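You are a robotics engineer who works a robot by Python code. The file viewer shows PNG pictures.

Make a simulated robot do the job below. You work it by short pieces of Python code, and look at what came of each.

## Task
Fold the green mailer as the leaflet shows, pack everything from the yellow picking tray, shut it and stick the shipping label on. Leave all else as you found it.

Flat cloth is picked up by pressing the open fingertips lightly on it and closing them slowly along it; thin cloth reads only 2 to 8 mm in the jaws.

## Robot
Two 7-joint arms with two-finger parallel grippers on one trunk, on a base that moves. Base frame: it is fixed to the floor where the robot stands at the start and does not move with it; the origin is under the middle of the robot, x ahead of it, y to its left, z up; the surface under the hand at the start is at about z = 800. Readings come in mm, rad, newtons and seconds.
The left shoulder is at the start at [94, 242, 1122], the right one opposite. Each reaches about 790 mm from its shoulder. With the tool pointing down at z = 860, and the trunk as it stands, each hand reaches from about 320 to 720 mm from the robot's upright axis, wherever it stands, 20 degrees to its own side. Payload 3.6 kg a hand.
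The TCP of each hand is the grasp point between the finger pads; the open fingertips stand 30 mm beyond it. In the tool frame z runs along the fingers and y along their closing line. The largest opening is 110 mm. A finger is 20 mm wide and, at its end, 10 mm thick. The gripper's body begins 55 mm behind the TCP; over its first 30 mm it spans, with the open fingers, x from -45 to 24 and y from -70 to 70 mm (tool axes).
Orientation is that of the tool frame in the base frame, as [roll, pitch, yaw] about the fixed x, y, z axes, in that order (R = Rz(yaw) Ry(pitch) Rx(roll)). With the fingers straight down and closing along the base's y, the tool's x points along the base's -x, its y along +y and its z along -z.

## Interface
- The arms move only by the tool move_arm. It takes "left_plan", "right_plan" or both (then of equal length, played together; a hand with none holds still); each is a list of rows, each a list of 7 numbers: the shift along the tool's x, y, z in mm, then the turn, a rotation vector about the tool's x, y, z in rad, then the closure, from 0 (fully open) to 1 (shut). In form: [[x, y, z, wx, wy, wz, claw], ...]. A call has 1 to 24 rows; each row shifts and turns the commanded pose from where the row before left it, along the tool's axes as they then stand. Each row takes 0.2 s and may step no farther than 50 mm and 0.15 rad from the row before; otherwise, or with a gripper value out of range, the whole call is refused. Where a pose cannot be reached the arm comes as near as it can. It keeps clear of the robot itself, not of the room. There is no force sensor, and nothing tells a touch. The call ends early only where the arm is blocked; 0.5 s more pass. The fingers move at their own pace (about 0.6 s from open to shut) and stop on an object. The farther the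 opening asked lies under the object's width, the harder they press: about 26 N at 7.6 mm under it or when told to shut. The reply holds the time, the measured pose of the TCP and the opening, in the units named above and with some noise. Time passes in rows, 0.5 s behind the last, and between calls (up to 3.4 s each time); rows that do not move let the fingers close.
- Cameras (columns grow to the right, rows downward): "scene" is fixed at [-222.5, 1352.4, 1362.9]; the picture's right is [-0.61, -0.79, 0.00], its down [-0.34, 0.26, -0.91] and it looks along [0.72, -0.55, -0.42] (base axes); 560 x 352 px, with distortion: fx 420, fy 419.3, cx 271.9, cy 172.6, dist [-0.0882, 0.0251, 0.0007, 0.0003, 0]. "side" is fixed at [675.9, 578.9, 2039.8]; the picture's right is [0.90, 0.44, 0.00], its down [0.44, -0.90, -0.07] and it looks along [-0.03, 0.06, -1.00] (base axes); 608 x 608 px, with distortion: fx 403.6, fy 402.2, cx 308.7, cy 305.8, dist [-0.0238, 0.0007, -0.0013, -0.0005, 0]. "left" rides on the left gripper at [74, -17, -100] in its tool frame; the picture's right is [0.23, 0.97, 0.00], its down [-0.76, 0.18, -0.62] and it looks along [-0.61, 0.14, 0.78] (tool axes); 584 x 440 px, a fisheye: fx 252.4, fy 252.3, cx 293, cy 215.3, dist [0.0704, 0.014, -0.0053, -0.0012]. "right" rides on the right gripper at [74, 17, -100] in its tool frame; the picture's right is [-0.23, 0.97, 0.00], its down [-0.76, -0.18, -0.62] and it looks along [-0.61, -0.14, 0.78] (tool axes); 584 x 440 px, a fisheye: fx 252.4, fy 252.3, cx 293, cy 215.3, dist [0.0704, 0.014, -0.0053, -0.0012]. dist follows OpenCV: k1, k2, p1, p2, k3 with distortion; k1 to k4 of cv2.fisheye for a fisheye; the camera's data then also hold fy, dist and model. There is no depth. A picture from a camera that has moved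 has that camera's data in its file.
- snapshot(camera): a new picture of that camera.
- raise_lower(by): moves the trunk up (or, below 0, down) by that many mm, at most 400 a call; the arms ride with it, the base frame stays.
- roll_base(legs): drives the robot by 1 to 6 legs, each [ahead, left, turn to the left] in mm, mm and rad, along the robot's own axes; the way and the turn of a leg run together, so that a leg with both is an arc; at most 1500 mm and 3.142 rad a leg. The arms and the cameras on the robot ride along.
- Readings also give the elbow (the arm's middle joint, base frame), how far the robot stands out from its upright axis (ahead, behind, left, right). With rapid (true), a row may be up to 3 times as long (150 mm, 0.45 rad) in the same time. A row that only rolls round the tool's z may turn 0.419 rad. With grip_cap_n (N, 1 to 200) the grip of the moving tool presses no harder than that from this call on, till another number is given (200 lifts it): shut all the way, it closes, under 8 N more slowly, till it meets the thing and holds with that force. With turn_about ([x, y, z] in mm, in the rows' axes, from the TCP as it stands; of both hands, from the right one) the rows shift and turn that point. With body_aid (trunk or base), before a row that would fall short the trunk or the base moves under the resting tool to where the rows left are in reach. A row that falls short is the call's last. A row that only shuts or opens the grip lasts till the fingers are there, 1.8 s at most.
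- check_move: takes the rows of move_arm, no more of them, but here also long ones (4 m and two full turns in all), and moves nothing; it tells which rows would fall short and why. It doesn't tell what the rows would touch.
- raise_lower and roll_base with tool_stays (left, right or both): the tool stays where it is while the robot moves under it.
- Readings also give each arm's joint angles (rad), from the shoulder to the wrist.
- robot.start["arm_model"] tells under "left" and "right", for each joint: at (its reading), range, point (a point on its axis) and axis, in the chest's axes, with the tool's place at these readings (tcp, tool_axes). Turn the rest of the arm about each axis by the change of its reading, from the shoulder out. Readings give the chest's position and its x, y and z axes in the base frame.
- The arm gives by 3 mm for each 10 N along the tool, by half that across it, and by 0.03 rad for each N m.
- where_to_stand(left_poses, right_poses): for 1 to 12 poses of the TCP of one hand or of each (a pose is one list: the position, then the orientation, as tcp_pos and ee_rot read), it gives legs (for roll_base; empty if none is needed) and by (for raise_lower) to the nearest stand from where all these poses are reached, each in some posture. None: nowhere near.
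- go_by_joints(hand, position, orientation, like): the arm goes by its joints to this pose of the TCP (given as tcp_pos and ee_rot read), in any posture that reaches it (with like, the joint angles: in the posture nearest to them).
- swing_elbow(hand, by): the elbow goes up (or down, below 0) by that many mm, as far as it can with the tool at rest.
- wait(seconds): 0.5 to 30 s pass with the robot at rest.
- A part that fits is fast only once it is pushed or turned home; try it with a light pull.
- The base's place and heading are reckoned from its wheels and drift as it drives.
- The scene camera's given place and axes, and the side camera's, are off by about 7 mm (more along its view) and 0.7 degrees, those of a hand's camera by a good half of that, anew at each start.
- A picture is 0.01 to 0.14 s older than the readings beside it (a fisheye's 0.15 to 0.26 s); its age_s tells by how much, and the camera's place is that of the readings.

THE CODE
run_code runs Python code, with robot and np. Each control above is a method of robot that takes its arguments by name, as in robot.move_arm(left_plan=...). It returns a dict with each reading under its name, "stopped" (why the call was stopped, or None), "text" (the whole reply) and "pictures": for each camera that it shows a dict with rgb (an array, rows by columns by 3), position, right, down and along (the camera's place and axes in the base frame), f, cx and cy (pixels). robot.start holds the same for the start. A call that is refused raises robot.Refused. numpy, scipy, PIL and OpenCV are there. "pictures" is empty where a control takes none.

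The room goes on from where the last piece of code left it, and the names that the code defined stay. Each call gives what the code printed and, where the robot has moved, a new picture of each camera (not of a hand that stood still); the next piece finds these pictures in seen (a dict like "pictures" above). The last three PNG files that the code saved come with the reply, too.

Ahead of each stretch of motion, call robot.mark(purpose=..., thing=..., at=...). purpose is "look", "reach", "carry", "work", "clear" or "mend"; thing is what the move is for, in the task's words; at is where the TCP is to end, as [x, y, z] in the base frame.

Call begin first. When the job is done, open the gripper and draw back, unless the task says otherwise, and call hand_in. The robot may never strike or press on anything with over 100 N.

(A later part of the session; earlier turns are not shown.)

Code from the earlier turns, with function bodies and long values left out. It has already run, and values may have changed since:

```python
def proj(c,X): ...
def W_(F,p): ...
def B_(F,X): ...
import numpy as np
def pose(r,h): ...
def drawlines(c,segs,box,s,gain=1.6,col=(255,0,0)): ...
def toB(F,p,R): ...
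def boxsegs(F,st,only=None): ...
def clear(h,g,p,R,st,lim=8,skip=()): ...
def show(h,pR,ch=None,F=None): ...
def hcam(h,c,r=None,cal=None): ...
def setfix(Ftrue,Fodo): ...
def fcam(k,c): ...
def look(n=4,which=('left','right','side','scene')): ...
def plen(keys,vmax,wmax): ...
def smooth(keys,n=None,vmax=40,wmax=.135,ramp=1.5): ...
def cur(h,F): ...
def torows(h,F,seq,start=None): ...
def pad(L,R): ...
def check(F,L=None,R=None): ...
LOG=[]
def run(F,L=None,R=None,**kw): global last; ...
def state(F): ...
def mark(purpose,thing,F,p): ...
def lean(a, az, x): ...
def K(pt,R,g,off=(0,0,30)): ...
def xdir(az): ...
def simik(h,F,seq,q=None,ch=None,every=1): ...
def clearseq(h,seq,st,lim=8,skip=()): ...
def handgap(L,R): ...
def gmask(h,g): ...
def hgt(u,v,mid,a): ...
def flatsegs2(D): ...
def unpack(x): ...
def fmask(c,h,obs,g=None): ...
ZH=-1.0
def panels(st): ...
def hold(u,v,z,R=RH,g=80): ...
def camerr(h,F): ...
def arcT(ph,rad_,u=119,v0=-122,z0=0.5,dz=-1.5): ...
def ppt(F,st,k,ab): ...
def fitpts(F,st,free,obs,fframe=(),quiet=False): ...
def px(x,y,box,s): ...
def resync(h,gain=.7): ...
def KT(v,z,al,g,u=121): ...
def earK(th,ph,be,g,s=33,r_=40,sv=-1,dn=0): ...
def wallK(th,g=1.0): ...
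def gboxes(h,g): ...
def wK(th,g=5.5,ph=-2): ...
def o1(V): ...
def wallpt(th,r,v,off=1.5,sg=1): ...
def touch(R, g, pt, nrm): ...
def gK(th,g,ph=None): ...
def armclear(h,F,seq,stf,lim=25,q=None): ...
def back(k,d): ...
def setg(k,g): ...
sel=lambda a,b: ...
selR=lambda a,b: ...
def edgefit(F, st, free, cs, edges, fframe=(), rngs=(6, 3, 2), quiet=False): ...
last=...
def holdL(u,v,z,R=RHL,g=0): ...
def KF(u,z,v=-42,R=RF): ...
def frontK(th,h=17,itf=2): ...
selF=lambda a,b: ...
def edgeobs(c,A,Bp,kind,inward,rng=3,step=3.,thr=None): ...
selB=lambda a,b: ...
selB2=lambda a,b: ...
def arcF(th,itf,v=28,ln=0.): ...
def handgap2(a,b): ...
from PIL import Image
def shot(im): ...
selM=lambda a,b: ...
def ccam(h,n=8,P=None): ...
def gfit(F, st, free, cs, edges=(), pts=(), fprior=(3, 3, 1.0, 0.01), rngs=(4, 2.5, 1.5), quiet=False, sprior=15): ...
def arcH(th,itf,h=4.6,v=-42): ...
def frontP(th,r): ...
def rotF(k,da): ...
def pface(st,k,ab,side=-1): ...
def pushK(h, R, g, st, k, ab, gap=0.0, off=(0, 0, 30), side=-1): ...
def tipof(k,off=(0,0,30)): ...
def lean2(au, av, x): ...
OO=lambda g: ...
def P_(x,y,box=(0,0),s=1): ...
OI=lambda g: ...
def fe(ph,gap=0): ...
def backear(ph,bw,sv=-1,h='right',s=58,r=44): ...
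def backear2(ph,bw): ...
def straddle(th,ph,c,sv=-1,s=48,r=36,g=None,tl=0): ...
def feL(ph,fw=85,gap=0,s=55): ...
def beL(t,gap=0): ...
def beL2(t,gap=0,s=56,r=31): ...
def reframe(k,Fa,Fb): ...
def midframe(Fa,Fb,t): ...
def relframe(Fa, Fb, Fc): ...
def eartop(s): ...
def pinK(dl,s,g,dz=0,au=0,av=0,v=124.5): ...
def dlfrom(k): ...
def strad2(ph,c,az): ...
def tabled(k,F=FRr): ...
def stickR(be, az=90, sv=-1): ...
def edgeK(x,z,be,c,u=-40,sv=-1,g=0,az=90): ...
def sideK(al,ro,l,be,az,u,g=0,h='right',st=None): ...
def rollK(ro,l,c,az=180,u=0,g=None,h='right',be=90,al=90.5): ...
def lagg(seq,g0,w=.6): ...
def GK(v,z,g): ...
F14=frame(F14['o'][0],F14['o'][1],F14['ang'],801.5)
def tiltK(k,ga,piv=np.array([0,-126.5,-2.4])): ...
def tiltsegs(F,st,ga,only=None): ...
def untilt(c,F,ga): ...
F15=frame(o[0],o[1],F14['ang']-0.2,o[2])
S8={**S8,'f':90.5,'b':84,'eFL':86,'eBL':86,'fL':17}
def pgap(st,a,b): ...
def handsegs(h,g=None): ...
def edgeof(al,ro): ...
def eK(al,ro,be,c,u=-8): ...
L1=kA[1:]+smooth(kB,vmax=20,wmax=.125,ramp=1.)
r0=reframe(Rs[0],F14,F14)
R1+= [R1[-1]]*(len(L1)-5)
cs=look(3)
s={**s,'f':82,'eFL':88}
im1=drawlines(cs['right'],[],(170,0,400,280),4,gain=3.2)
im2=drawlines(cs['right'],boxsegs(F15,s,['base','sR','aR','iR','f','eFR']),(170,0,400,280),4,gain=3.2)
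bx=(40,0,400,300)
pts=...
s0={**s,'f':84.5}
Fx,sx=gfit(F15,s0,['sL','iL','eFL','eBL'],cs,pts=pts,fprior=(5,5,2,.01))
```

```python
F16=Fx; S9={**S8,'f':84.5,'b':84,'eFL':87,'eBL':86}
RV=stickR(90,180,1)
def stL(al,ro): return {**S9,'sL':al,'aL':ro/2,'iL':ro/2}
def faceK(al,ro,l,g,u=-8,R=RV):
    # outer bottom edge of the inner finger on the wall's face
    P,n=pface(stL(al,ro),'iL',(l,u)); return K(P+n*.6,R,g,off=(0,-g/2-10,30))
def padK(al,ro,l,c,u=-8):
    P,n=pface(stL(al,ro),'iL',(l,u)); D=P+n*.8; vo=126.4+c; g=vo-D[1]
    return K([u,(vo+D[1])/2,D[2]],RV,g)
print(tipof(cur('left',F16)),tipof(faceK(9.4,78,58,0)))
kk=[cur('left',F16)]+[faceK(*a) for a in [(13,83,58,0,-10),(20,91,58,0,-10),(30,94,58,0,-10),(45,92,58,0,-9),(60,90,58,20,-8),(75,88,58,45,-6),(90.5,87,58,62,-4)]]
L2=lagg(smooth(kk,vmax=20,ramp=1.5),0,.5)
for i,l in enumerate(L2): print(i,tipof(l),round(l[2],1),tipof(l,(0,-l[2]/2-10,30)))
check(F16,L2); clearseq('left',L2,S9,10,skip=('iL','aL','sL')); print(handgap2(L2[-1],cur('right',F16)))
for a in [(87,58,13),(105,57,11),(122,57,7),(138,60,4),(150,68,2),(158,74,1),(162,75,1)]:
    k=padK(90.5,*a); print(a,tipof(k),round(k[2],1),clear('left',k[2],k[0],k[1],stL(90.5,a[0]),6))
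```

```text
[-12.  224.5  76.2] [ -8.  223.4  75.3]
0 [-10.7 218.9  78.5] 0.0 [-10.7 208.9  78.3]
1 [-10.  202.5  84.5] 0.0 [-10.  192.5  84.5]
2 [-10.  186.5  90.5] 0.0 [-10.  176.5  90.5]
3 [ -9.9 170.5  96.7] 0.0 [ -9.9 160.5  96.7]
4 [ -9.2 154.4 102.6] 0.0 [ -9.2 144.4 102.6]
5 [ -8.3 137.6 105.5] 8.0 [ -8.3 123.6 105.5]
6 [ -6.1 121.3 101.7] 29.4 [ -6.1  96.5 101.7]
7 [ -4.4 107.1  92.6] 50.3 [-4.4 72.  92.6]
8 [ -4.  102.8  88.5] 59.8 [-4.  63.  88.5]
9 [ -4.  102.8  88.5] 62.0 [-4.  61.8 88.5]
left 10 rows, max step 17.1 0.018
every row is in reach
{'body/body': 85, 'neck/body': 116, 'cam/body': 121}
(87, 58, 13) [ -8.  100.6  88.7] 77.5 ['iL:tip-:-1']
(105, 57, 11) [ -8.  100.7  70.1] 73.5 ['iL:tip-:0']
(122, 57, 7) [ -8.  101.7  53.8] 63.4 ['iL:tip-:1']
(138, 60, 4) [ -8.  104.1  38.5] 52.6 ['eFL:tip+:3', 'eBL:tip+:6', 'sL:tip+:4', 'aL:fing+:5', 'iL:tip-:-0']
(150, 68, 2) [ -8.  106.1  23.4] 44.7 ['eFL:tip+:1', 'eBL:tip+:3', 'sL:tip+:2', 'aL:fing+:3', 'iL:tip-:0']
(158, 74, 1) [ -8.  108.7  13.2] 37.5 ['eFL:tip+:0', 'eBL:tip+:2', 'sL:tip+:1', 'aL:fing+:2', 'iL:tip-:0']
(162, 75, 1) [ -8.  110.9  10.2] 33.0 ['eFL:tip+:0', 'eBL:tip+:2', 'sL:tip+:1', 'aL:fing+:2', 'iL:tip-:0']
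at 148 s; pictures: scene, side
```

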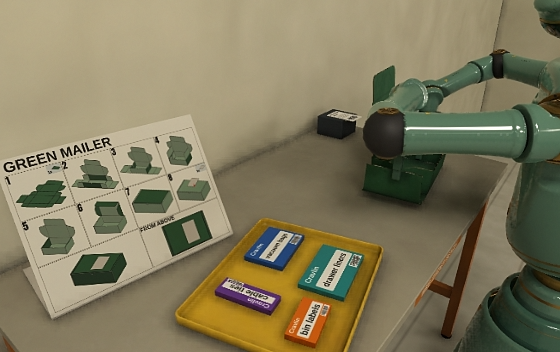

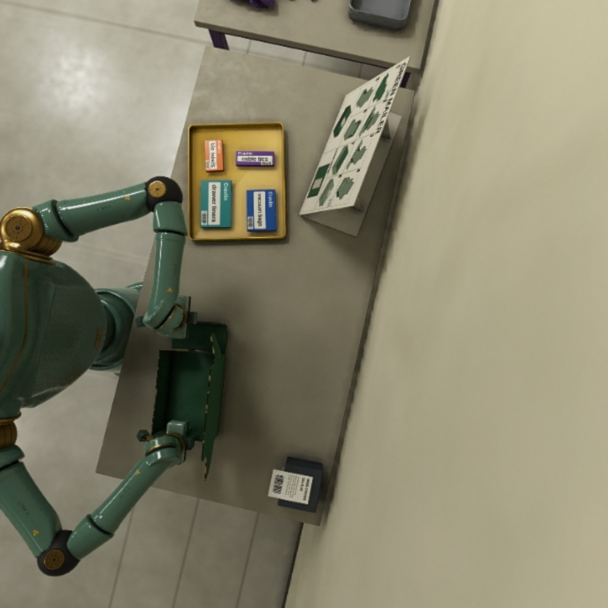

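```python
mark('work','left side wall of the green mailer',F16,L2[-1][0])
run(F16,L2)
cs=look(3)
s=stL(90.5,87)
shot(drawlines(cs['left'],boxsegs(F16,s,['sL','aL','iL','f','b']),(60,0,440,280),3.5,gain=2))
shot(drawlines(cs['right'],boxsegs(F16,s,['sL','aL','iL','f']),(330,0,584,260),4,gain=2.5))
```

```text
left tip [ -4.1 103.3  89.7] err [-0.1  0.4  1.2] [ 0.1  0.1 -0. ] gap 59.7 q [ 1.72  0.23 -1.54  1.73  2.15 -1.95  2.25] elb [-18. 392. 303.]
right tip [  -5.2 -122.2   10.8] err [ 0.2  0.1 -0.9] [-0.  -0.1 -0.4] gap 8.9 q [ 1.8   0.83 -1.9   1.91 -2.1   1.51 -2.61] elb [-182. -331.  319.]
t 150.2 chest [33.6, 272.9, 1125.3]
at 150 s; pictures: scene, left, side, p191.png, p192.png
```

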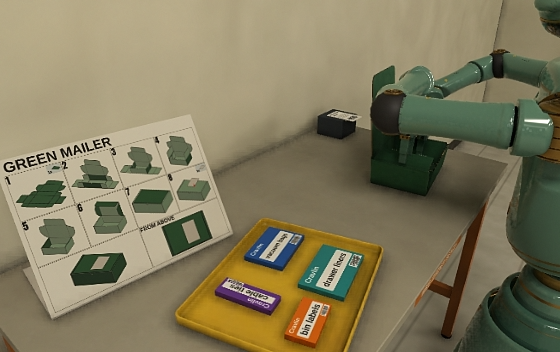

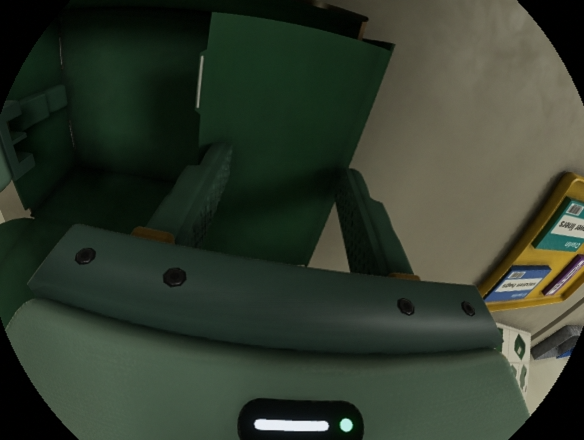

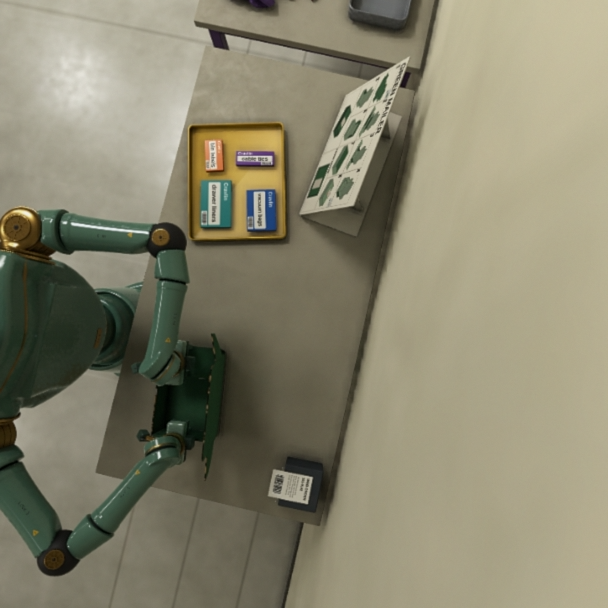

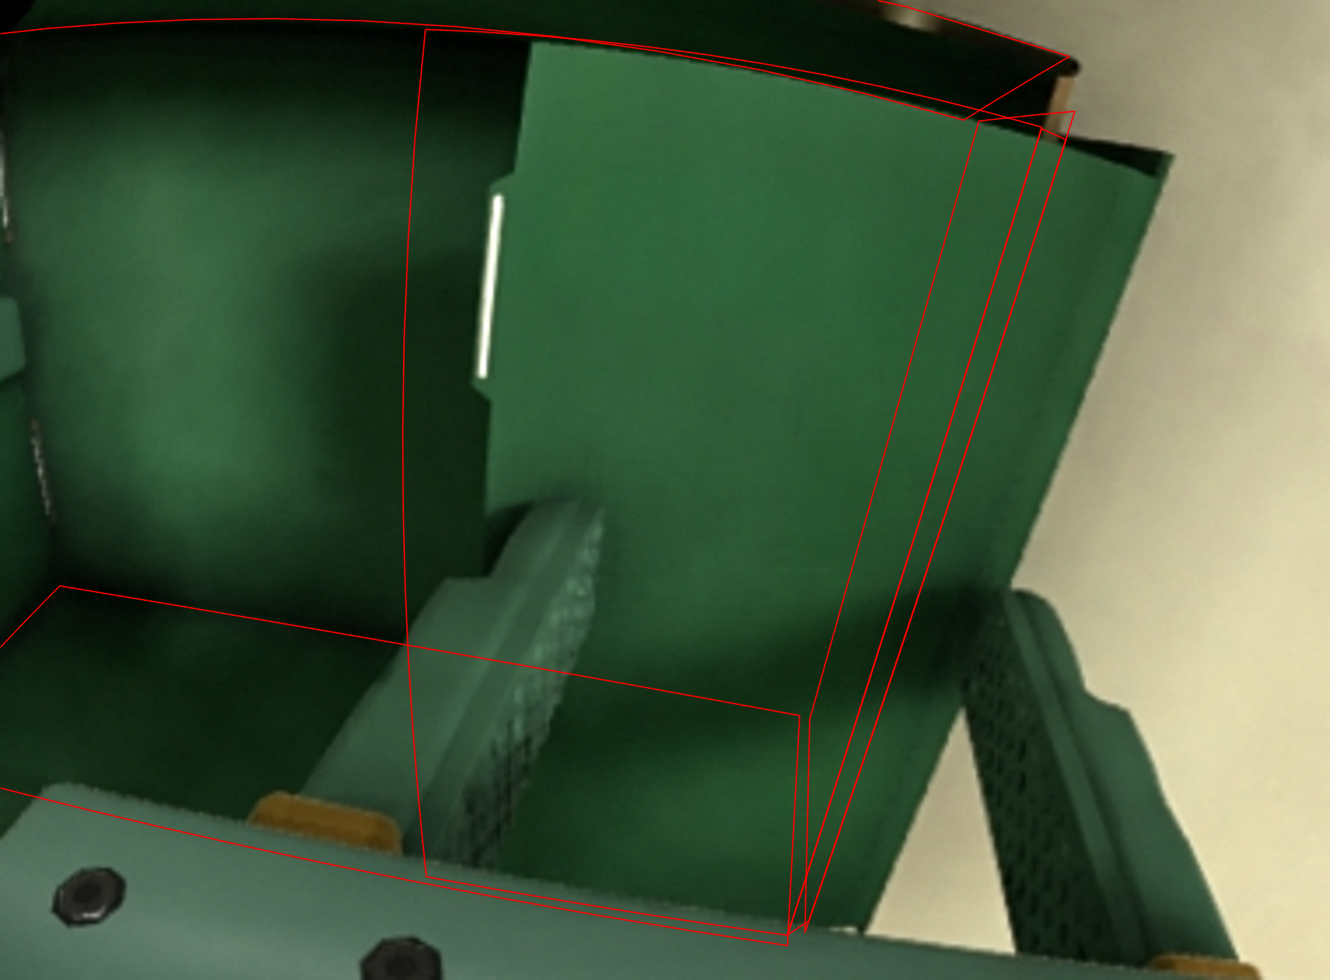

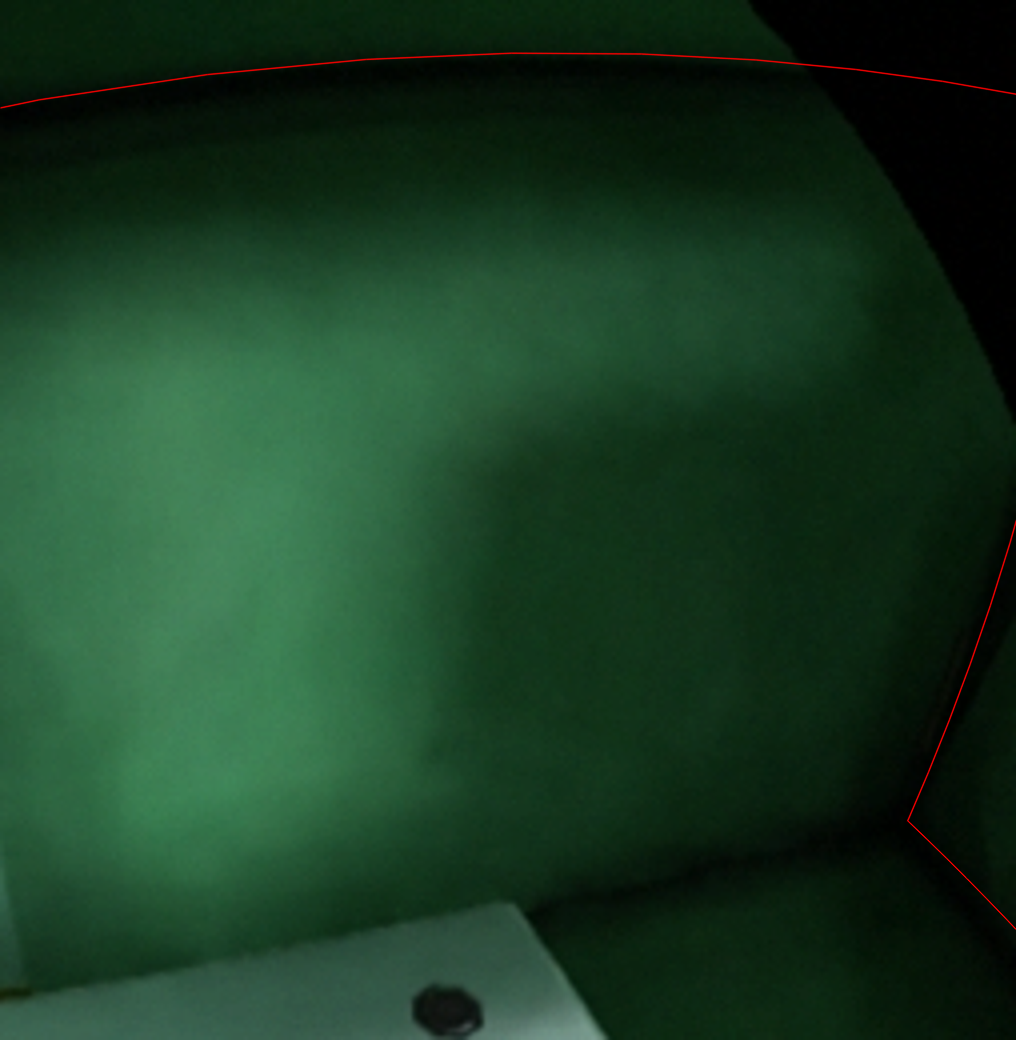

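```python
bx=(60,0,440,280)
pts=[('left','iL',(78.3,-75.3),P_(532,43,bx,3.5)),('left','sL',(81.5,-82),P_(1170,156,bx,3.5)),('left','sL',(81.5,82),P_(866,930,bx,3.5)),('left','f',(80.2,122),P_(1068,66,bx,3.5)),('left','base',(81.3,-118),P_(56,585,bx,3.5))]
Fy,sy=gfit(F16,stL(82,95),['sL','iL','f'],cs,pts=pts[:4],fprior=(2,1,1,.01))
def DK(Dv,Dz,vo,u=-2): return K([u,(vo+Dv)/2,Dz],RV,vo-Dv)
for al,ro,l in [(84,106,60),(87,115,60),(89.5,125,60),(90.5,138,62),(90.5,150,69),(90.5,158,74),(90.5,162,75)]:
    P,n=pface(stL(al,ro),'iL',(l,0)); print(al,ro,(P+n*.8).round(1),pface(stL(al,ro),'sL',(81.5,0))[0].round(1),pface(stL(al,ro),'iL',(81.5,0))[0].round(1))
c0=cur('left',F16); c0=(c0[0],c0[1],60.)
kk=[c0,DK(64.5,86,146.5,-3),DK(65,76,145),DK(67,62,137),DK(71,48,130),DK(78,36,128.5),DK(85,23,128),DK(90.5,13,127.6),DK(93.4,9.5,127.6)]
L3=[kk[1],kk[1]]+lagg(smooth(kk[1:],vmax=13,ramp=1.),kk[1][2],.6)
for i,l in enumerate(L3): print(i,tipof(l),round(l[2],1),(tipof(l)[1]-l[2]/2).round(1),(tipof(l)[1]+l[2]/2).round(1))
check(F16,L3); clearseq('left',L3,stL(90,160),10,skip=('iL','aL','sL','eFL','eBL'))
```

```text
{'sL': 79.9, 'iL': 43.3, 'f': 84.7} dF [ 0.78  0.   -0.15 -0.  ] n [] med 0.05 ptres [ 0.  -0.1 -0.  -0.1 -0.   2.8 -0.  -0. ]
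84 106 [ 0.  69.5 75.1] [  0.  133.7  80.1] [ 0.  48.5 70.5]
87 115 [ 0.  68.  62.6] [  0.  129.5  80.4] [ 0.  48.4 53.8]
89.5 125 [ 0.  70.  50.4] [  0.  125.9  80.5] [ 0.  52.7 37.5]
90.5 138 [ 0.  76.4 37. ] [  0.  124.5  80.5] [ 0.  64.1 21.8]
90.5 150 [ 0.  83.2 22.5] [  0.  124.5  80.5] [ 0.  77.8 11.3]
90.5 158 [ 0.  89.9 13.2] [  0.  124.5  80.5] [ 0.  87.9  5.9]
90.5 162 [ 0.  94.4 10.2] [  0.  124.5  80.5] [ 0.  93.3  3.8]
0 [ -3.  105.5  86. ] 82.0 64.5 146.5
1 [ -3.  105.5  86. ] 82.0 64.5 146.5
2 [ -2.3 105.3  80.4] 81.6 64.5 146.1
3 [ -2.  103.7  69.4] 78.7 64.4 143.0
4 [ -2.  101.5  58.5] 72.1 65.5 137.5
5 [ -2.  100.5  47.3] 63.7 68.6 132.4
6 [ -2.  103.1  36.4] 55.4 75.4 130.8
7 [ -2.  105.8  25.6] 48.3 81.7 129.9
8 [ -2.  108.5  14.7] 41.9 87.5 129.5
9 [ -2.  110.5   9.5] 36.6 92.2 128.8
10 [ -2.  110.5   9.5] 34.2 93.4 127.6
left 11 rows, max step 11.2 0.0
every row is in reach
left 9 ['base:tip-:9']
left 10 ['base:tip-:9']
at 150 s; pictures: scene, side
```

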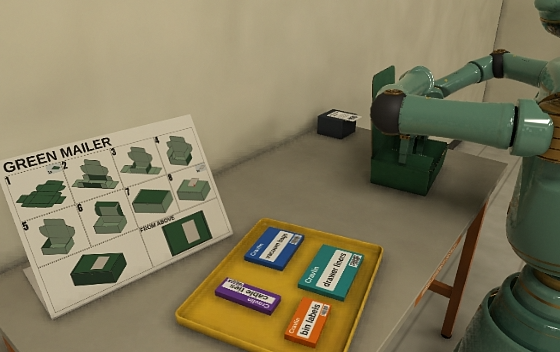

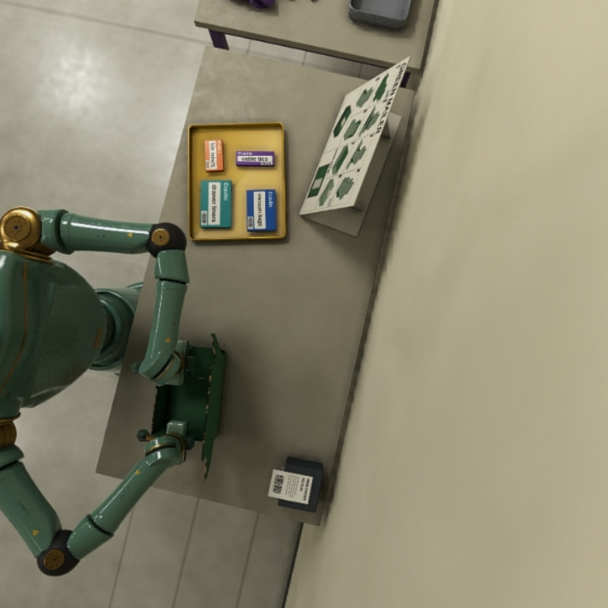

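```python
gs=[82,82,82,78.7,72,63.7,55.4,48.3,41.9,37.4,34.2]
L3=[(k[0],k[1],g) for k,g in zip(L3,gs)]
mark('work','left inner wall of the green mailer',F16,L3[-1][0])
run(F16,L3)
cs=look(3)
s=stL(90.5,161)
shot(np.hstack([drawlines(cs['left'],[],(170,0,400,280),4,gain=3),drawlines(cs['left'],boxsegs(F16,s,['sL','aL','iL','f','base']),(170,0,400,280),4,gain=3)]))
shot(drawlines(cs['right'],[],(330,0,584,260),4,gain=3))
```

```text
left tip [ -1.7 110.6   9.9] err [0.2 0.2 0.4] [-0.  -0.3 -0.2] gap 34.8 q [ 1.53  0.25 -1.57  1.7   1.92 -1.87  2.17] elb [-28. 397. 247.]
right tip [  -5.5 -122.6   10.8] err [-0.  -0.3 -0.9] [-0.1 -0.  -0.1] gap 8.9 q [ 1.8   0.83 -1.9   1.91 -2.1   1.52 -2.61] elb [-182. -331.  319.]
t 152.6 chest [33.6, 272.8, 1125.0]
at 153 s; pictures: scene, left, side, p193.png, p194.png
```

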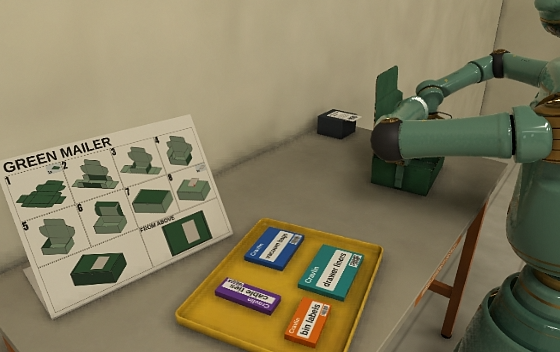

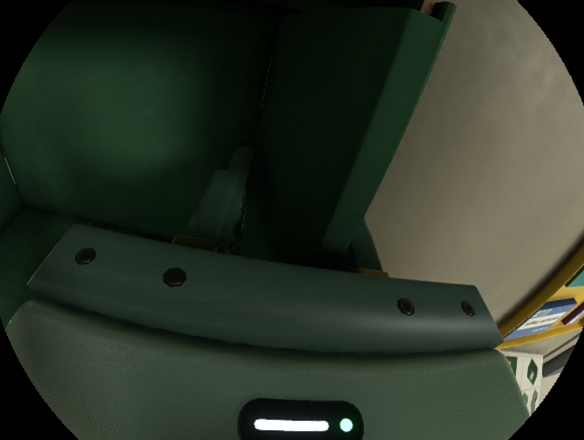

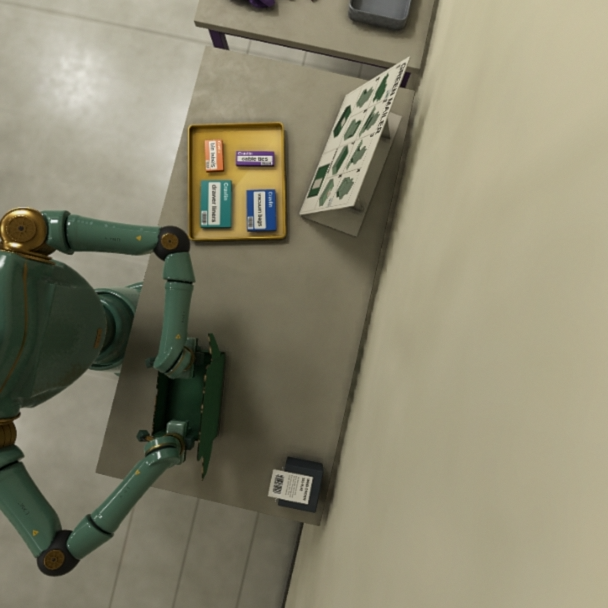

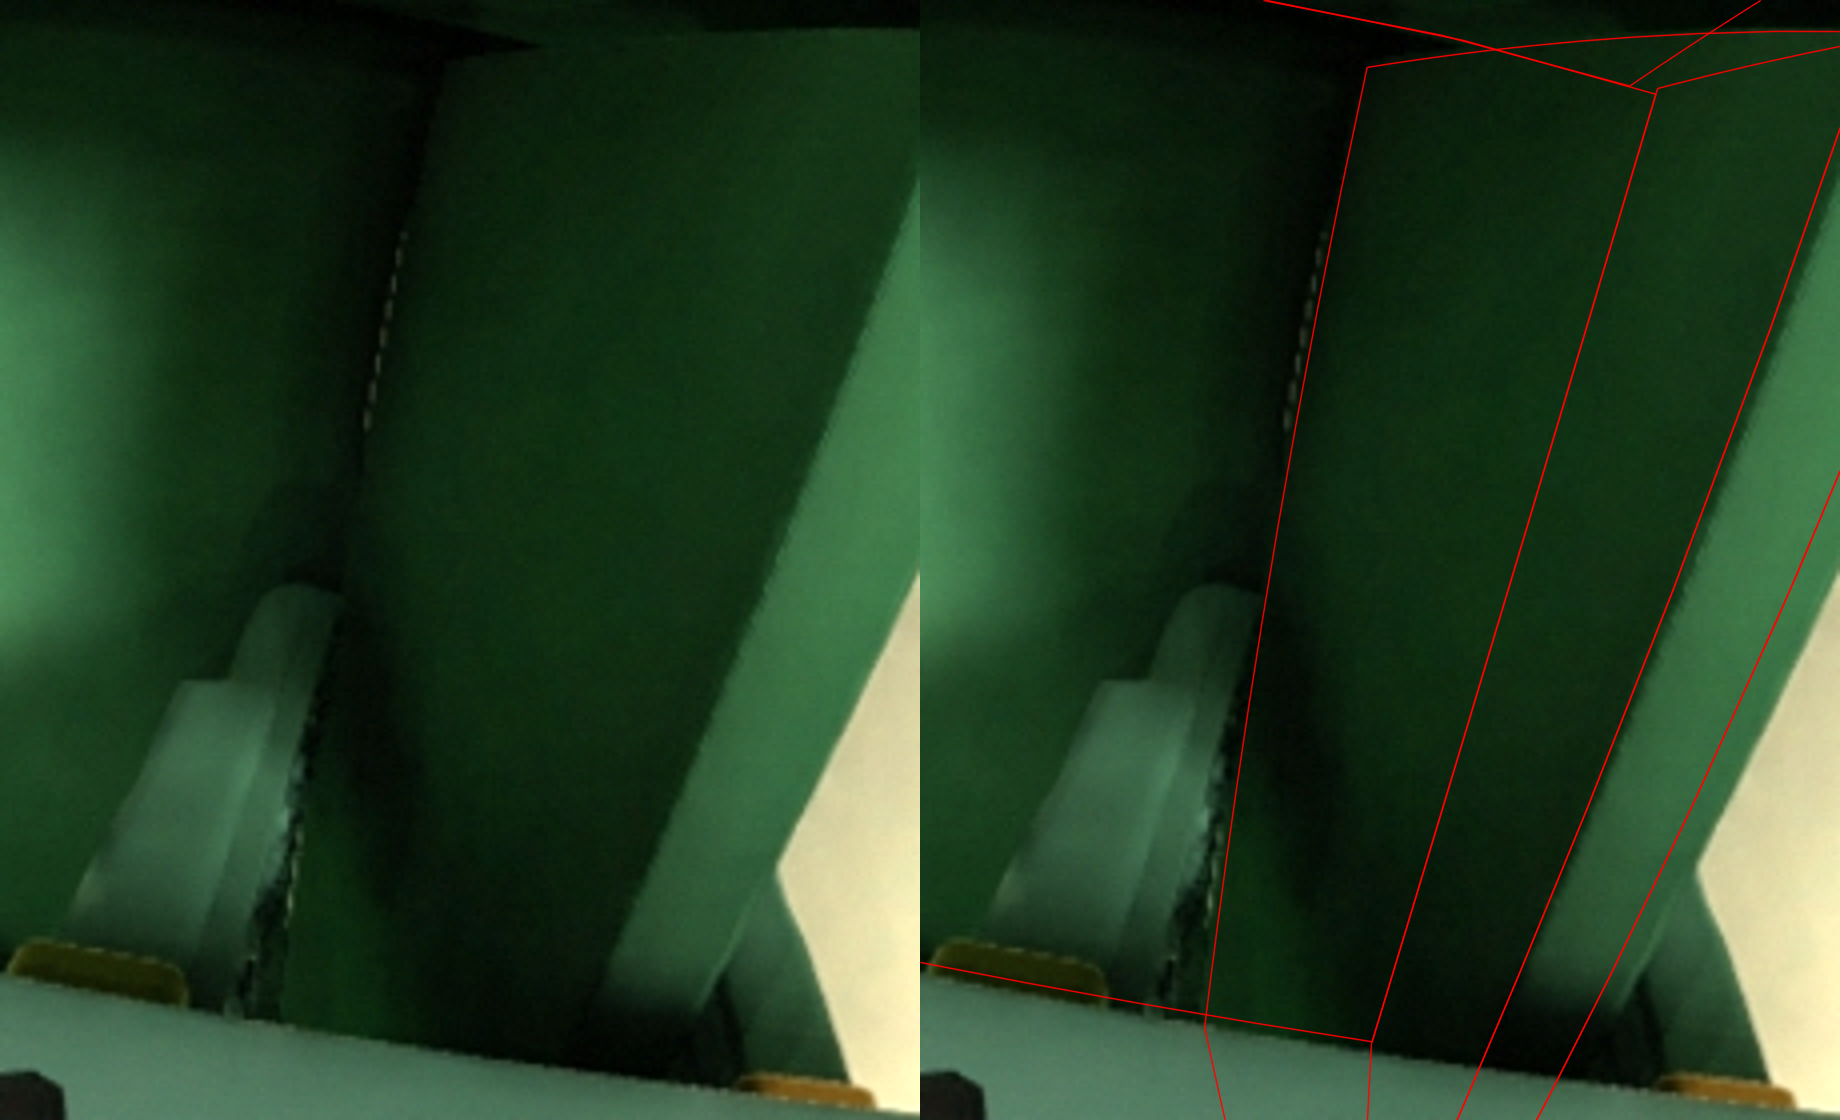

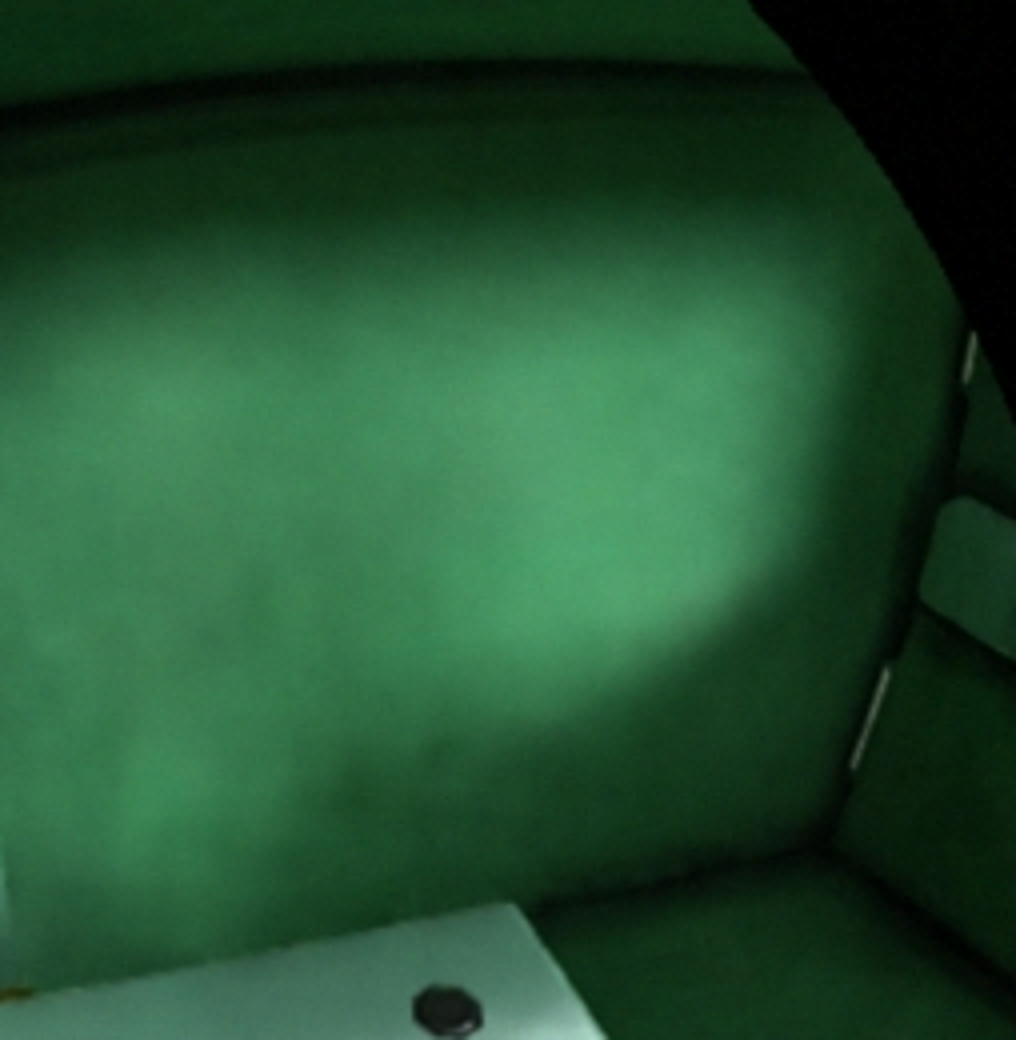

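```python
L4=[K([-2,119.5,10.4],RV,34.2),K([-2,122,11.2],RV,0),K([-2,122,11.2],RV,0),K([-2,122,11.2],RV,0)]
mark('work','left inner wall tabs of the green mailer',F16,L4[-1][0])
run(F16,L4); print(last['text'][:300])
cs=look(4)
s=stL(90,180)
shot(np.hstack([drawlines(cs['left'],[],(190,0,420,280),4,gain=3),drawlines(cs['left'],boxsegs(F16,s,['sL','aL','iL','f','base']),(190,0,420,280),4,gain=3)]))
shot(np.hstack([drawlines(cs['right'],[],(504,80,584,230),8,gain=3.5),drawlines(cs['left'],[],(0,80,80,230),8,gain=3.5)]))
```

```text
left tip [ -2.1 122.3  12.2] err [-0.3  0.2  1. ] [ 0.  -0.3 -0.2] gap 8.7 q [ 1.54  0.29 -1.57  1.74  1.92 -1.87  2.17] elb [-29. 412. 249.]
right tip [  -5.4 -122.7   10.8] err [ 0.1 -0.3 -0.9] [-0.1 -0.  -0. ] gap 8.9 q [ 1.8   0.83 -1.9   1.91 -2.1   1.52 -2.61] elb [-182. -331.  319.]
t 153.5 chest [33.7, 273.0, 1125.0]
time_s: 153.5
left_tcp_pos: [392.9, 388.7, 843.7]
left_ee_rot: [3.141, 0.005, -2.768]
left_finger_gap: 8.7
left_joint angles: [1.538, 0.286, -1.573, 1.745, 1.92, -1.869, 2.169]
left_elbow: [261.7, 648.5, 1050.6]
right_tcp_pos: [480.2, 159.9, 842.3]
right_ee_rot: [-3.139, 0.0, -2.763]
right_finger_ga
at 154 s; pictures: scene, left, side, p195.png, p196.png
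```

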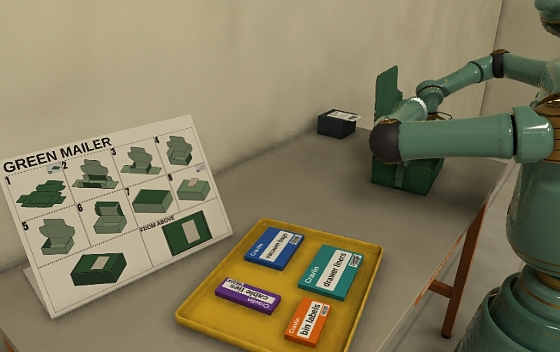

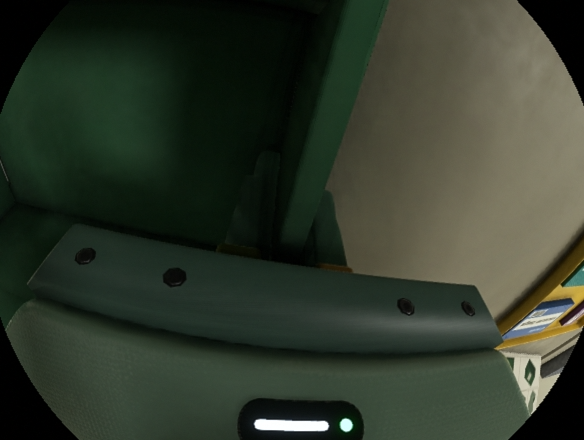

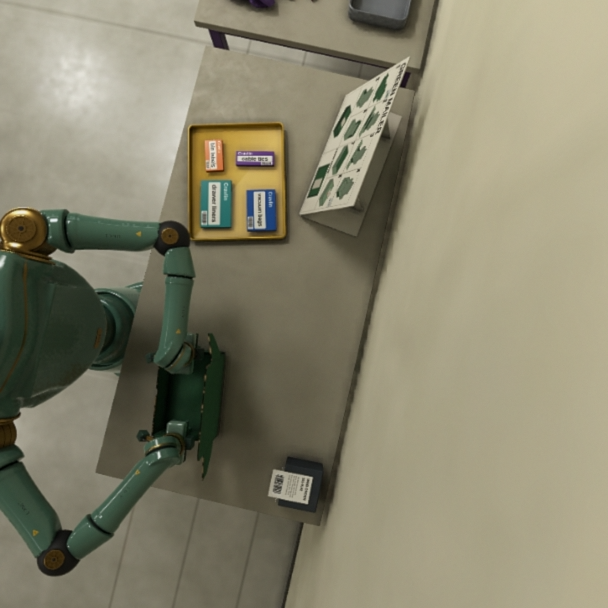

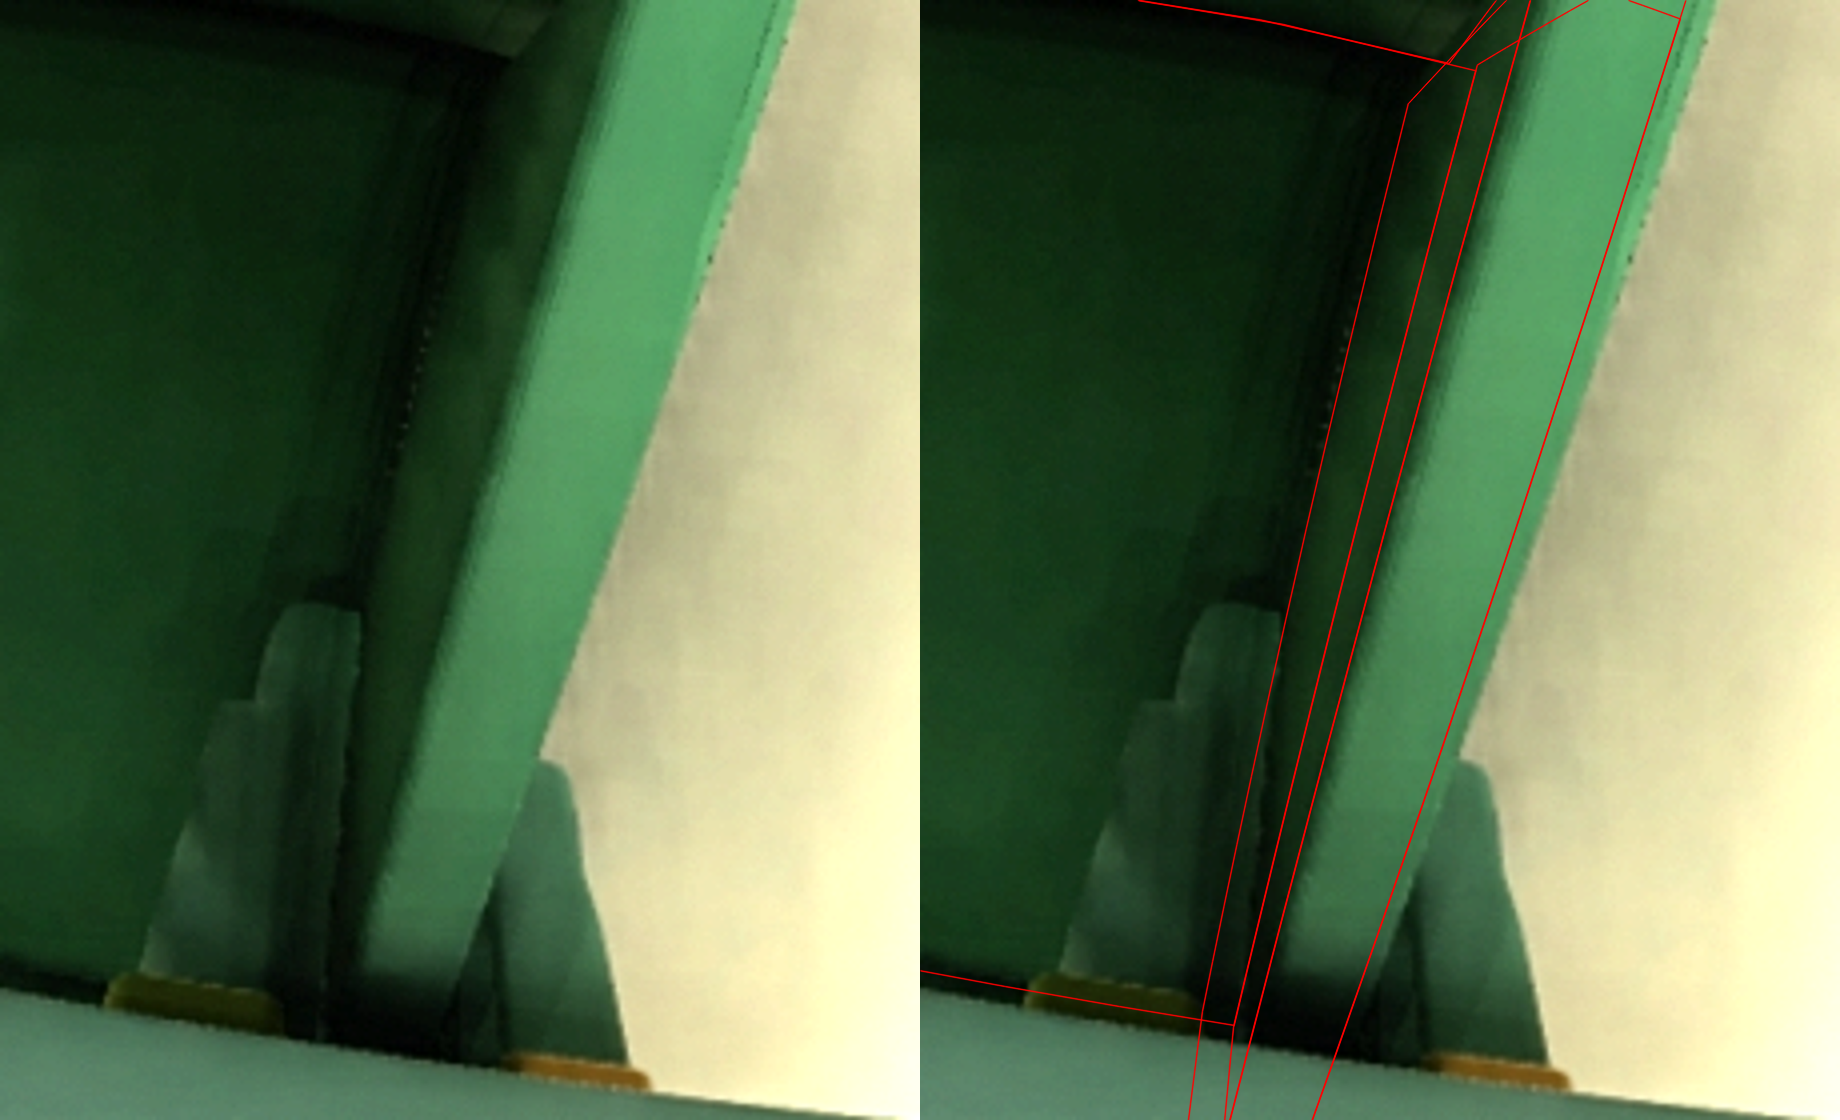

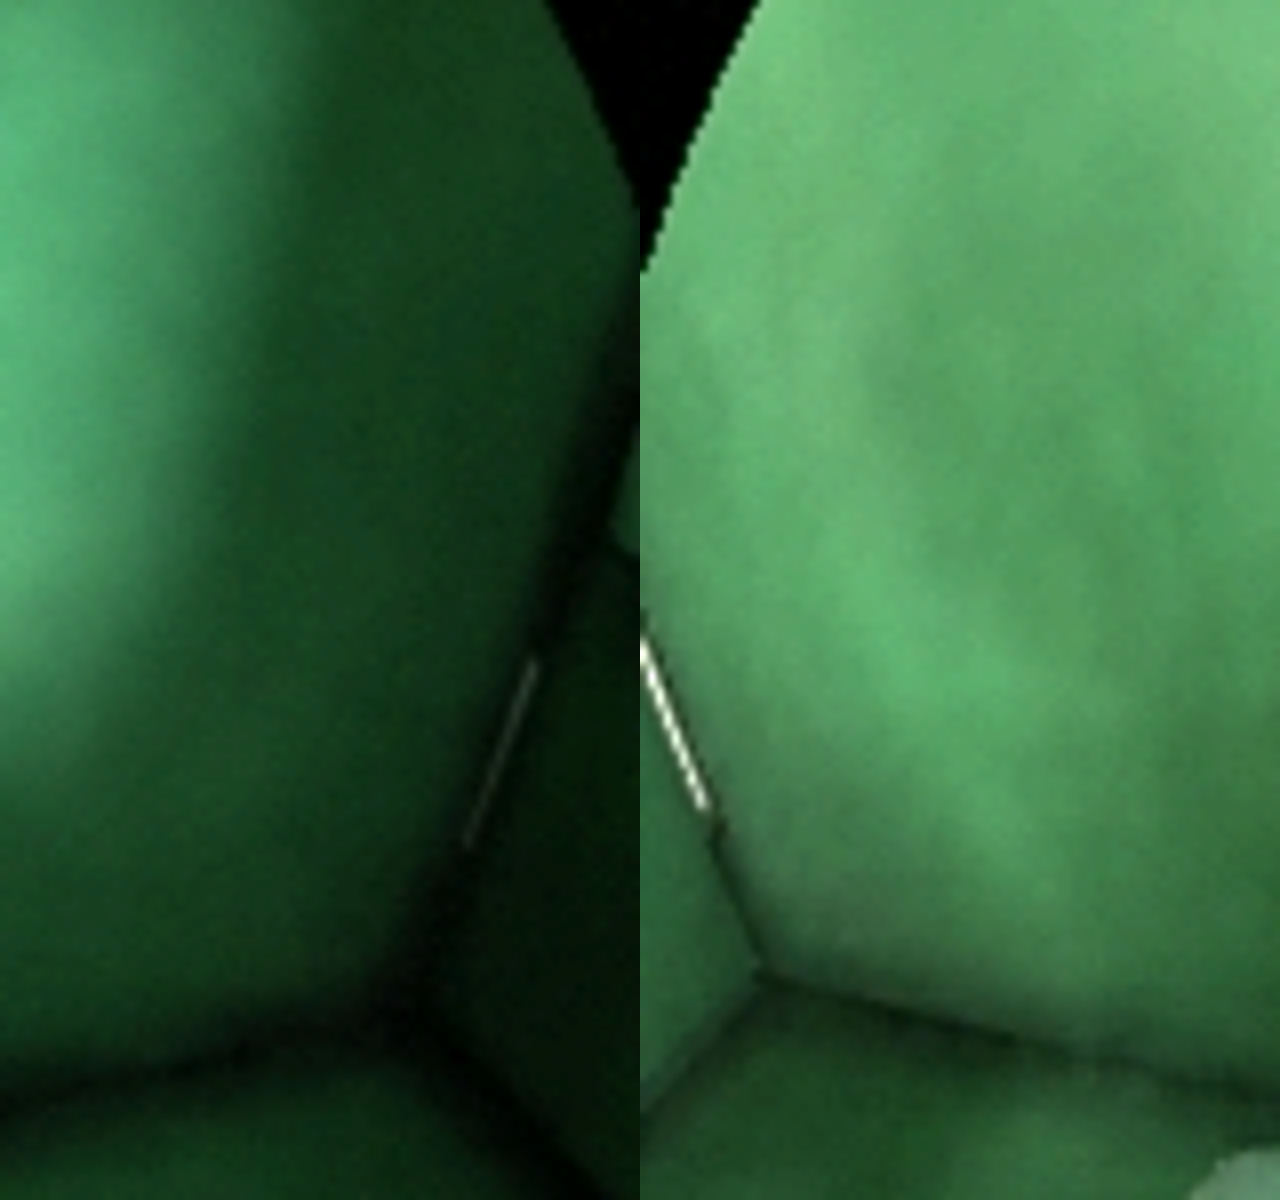

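```python
import os,glob
fs=sorted(glob.glob('*'),key=os.path.getmtime); print(os.getcwd(),len(fs),fs[-14:])
from scipy.ndimage import map_coordinates
def lin(x): return (np.asarray(x,float)/255)**2.2
def tabprof(c,F,sv,u0,u1,v=117.2,zs=np.arange(-6,10,.25)):
    U=np.linspace(u0,u1,40); P=np.stack(np.broadcast_arrays(U[None,:],np.array(sv*v),zs[:,None]),-1)
    q=proj(c,W_(F,P)); im=lin(c['rgb'])
    return zs,np.stack([map_coordinates(im[...,j],[q[...,1],q[...,0]],order=1,mode='nearest').mean(1) for j in range(3)],-1),q
for nm,c,sv,u0,u1 in [('L cam, R back',cs['left'],-1,44,54),('R cam, L back',cs['right'],1,32,54),('R cam, R front',cs['right'],-1,-54,-32),('L cam, L front',cs['left'],1,-54,-32)]:
    zs,pr,q=tabprof(c,F16,sv,u0,u1); print(nm,q[24,0].round(),q[24,-1].round()); print('  R',(pr[::2,0]*1e3).round(1)); print('  G',(pr[::2,1]*1e3).round(1))
```

```text
/workdir/runs/start0 109 ['p184.png', 'p185.png', 'p186.png', 'p187.png', 'p188.png', 'p189.png', 'p190.png', 'p191.png', 'p192.png', 'p193.png', 'p194.png', 'p195.png', 'p196.png', 'pics']
L cam, R back [  4. 171.] [  8. 181.]
  R [ 3.4  3.3  3.2  3.   2.9  2.9  2.9  2.9  2.8  2.3  2.4  5.9 16.2 26.5 22.9 10.5  3.3  1.6  1.4  1.4  1.4  1.4  1.5  1.5  1.6  1.5  1.5  1.4  1.4  1.4  1.4
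  1.4]
  G [12.7 12.3 11.9 11.3 10.6 10.1  9.6  9.   8.1  6.6  5.8  9.7 22.  34.1 30.3 16.   7.6  5.7  5.8  6.5  6.9  7.2  7.5  7.8  8.   8.   8.   8.   8.2  8.2  8.2
  8.2]
R cam, L back [569. 164.] [562. 185.]
  R [0.1 0.1 0.1 0.1 0.  0.  0.  0.  0.  0.  0.1 0.2 0.3 0.4 0.2 0.1 0.  0.  0.  0.  0.  0.  0.  0.  0.  0.  0.  0.  0.  0.  0.  0. ]
  G [0.9 0.9 0.8 0.7 0.6 0.5 0.4 0.3 0.3 0.2 0.3 0.6 0.9 1.  0.7 0.4 0.2 0.1 0.1 0.2 0.2 0.2 0.3 0.3 0.3 0.4 0.4 0.4 0.4 0.4 0.4 0.4]
R cam, R front [278.  92.] [288. 129.]
  R [1.4 1.3 1.3 1.3 1.2 1.2 1.1 1.1 1.1 1.  1.  1.  1.  1.  1.  1.  1.1 1.2 1.3 1.5 1.7 1.9 2.2 2.5 2.9 3.3 3.7 4.1 4.5 5.  5.4 5.8]
  G [ 5.1  5.   4.9  4.7  4.6  4.4  4.3  4.1  4.   3.9  3.7  3.6  3.5  3.5  3.5  3.5  3.6  3.7  3.9  4.2  4.5  4.9  5.3  5.9  6.4  7.1  7.8  8.5  9.3 10.  10.8
 11.6]
L cam, L front [298.  68.] [289. 110.]
  R [0.  0.  0.  0.  0.  0.  0.  0.  0.  0.  0.  0.  0.  0.  0.  0.  0.  0.  0.1 0.1 0.1 0.1 0.1 0.1 0.1 0.1 0.1 0.1 0.1 0.1 0.1 0.1]
  G [0.2 0.2 0.2 0.2 0.2 0.2 0.2 0.2 0.2 0.2 0.2 0.2 0.2 0.2 0.3 0.3 0.3 0.3 0.3 0.3 0.3 0.3 0.3 0.3 0.4 0.4 0.4 0.4 0.4 0.4 0.4 0.5]
at 154 s; pictures: none, as the robot has not moved
```

```python
fs=sorted(glob.glob('pics/*'),key=os.path.getmtime); print(fs[-16:])
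lf=[f for f in fs if 'left' in f and f.endswith('png')]
im=np.array(Image.open(lf[-3]).convert('RGB')); L_=lin(im)
for y in (62,72,82,92,102):
    x0=int(np.argmax(L_[y,190:215,0]))+190; print(y,x0,(L_[y,x0-5:x0+6,0]*1e3).round(0),(L_[y,x0-5:x0+8,1]*1e3).round(0))
shot(np.array(Image.fromarray(np.clip(im[40:130,180:230]*1.5,0,255).astype(np.uint8)).resize((500,900),Image.BICUBIC)))
```

```text
['pics/1208_right.png', 'pics/1080_scene.png', 'pics/092_scene.json', 'pics/212_right.png', 'pics/279_left.json', 'pics/453_scene.json', 'pics/300_side.png', 'pics/877_scene.json', 'pics/933_scene.png', 'pics/835_right.png', 'pics/1159_left.png', 'pics/501_left.png', 'pics/439_right.json', 'pics/1297_left.json', 'pics/928_side.png', 'pics/961_scene.json']
62 190 [99. 96. 96. 94. 96. 96. 94. 94. 92. 92. 92.] [92. 89. 87. 87. 89. 87. 87. 87. 85. 82. 85. 85. 85.]
72 190 [87. 87. 85. 87. 85. 82. 82. 78. 78. 78. 80.] [78. 80. 78. 80. 76. 76. 74. 72. 72. 74. 74. 68. 68.]
82 190 [74. 76. 74. 72. 70. 70. 68. 70. 68. 70. 68.] [66. 68. 64. 64. 62. 64. 62. 62. 62. 64. 62. 64. 62.]
92 191 [64. 66. 64. 64. 62. 66. 66. 64. 62. 62. 62.] [58. 60. 58. 60. 60. 62. 60. 58. 58. 58. 56. 56. 55.]
102 190 [58. 56. 58. 60. 58. 62. 60. 60. 60. 56. 60.] [56. 55. 56. 56. 55. 55. 53. 56. 56. 53. 55. 55. 53.]
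at 154 s; pictures: p197.png
```

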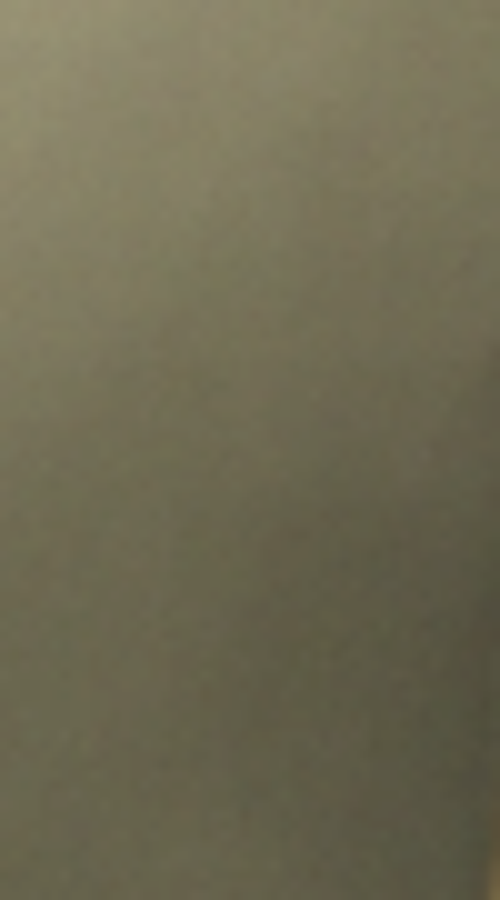

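```python
import json
def picno(f): return int(os.path.basename(f).split('_')[0])
lf=sorted(glob.glob('pics/*_left.png'),key=picno); print(lf[-16:])
def findpic(pos,cam='left',n=40):
    for f in sorted(glob.glob(f'pics/*_{cam}.json'),key=picno)[::-1][:n]:
        d=json.load(open(f)); 
        if np.linalg.norm(np.array(d['position'])-pos)<4: return f
p,R=pose(LOG[-3][1],'left'); f=findpic(p+R@np.array([74,-17,-100.])); print(f)
im=np.array(Image.open(f.replace('.json','.png')).convert('RGB')); L_=lin(im)
for y in (62,72,82,92,102):
    x0=int(np.argmax(L_[y,190:215,0]))+190; print(y,x0,(L_[y,x0-5:x0+6,0]*1e3).round(0),(L_[y,x0-5:x0+8,1]*1e3).round(0))
shot(np.array(Image.fromarray(np.clip(im[40:130,180:230]*1.5,0,255).astype(np.uint8)).resize((500,900),Image.BICUBIC)))
```

```text
['pics/1291_left.png', 'pics/1293_left.png', 'pics/1295_left.png', 'pics/1296_left.png', 'pics/1297_left.png', 'pics/1307_left.png', 'pics/1309_left.png', 'pics/1311_left.png', 'pics/1312_left.png', 'pics/1313_left.png', 'pics/1323_left.png', 'pics/1325_left.png', 'pics/1326_left.png', 'pics/1327_left.png', 'pics/1328_left.png', 'pics/1341_left.png']
pics/1309_left.json
62 201 [  2.   2.   3.  11.  99. 293. 198.  43.   8.   7.   7.] [  9.   9.  12.  25. 122. 316. 223.  72.  29.  32.  33.  33.  30.]
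72 200 [  2.   1.   1.  12. 111. 267. 212.  36.   7.   7.   8.] [  8.   6.   7.  23. 133. 289. 243.  58.  25.  29.  34.  33.  33.]
82 199 [  1.   0.   0.  13. 111. 272. 263.  37.   7.   7.   7.] [  5.   4.   4.  24. 133. 293. 289.  58.  22.  28.  30.  32.  32.]
92 199 [  0.   0.   8.  64. 247. 263.  34.   7.   7.   7.   7.] [  3.   4.  18.  80. 263. 284.  55.  23.  29.  30.  30.  30.  30.]
102 198 [  0.   0.   5.  34. 205. 293.  48.   6.   6.   7.   7.] [  4.   5.  13.  48. 223. 320.  70.  22.  25.  28.  29.  29.  29.]
at 154 s; pictures: p198.png
```

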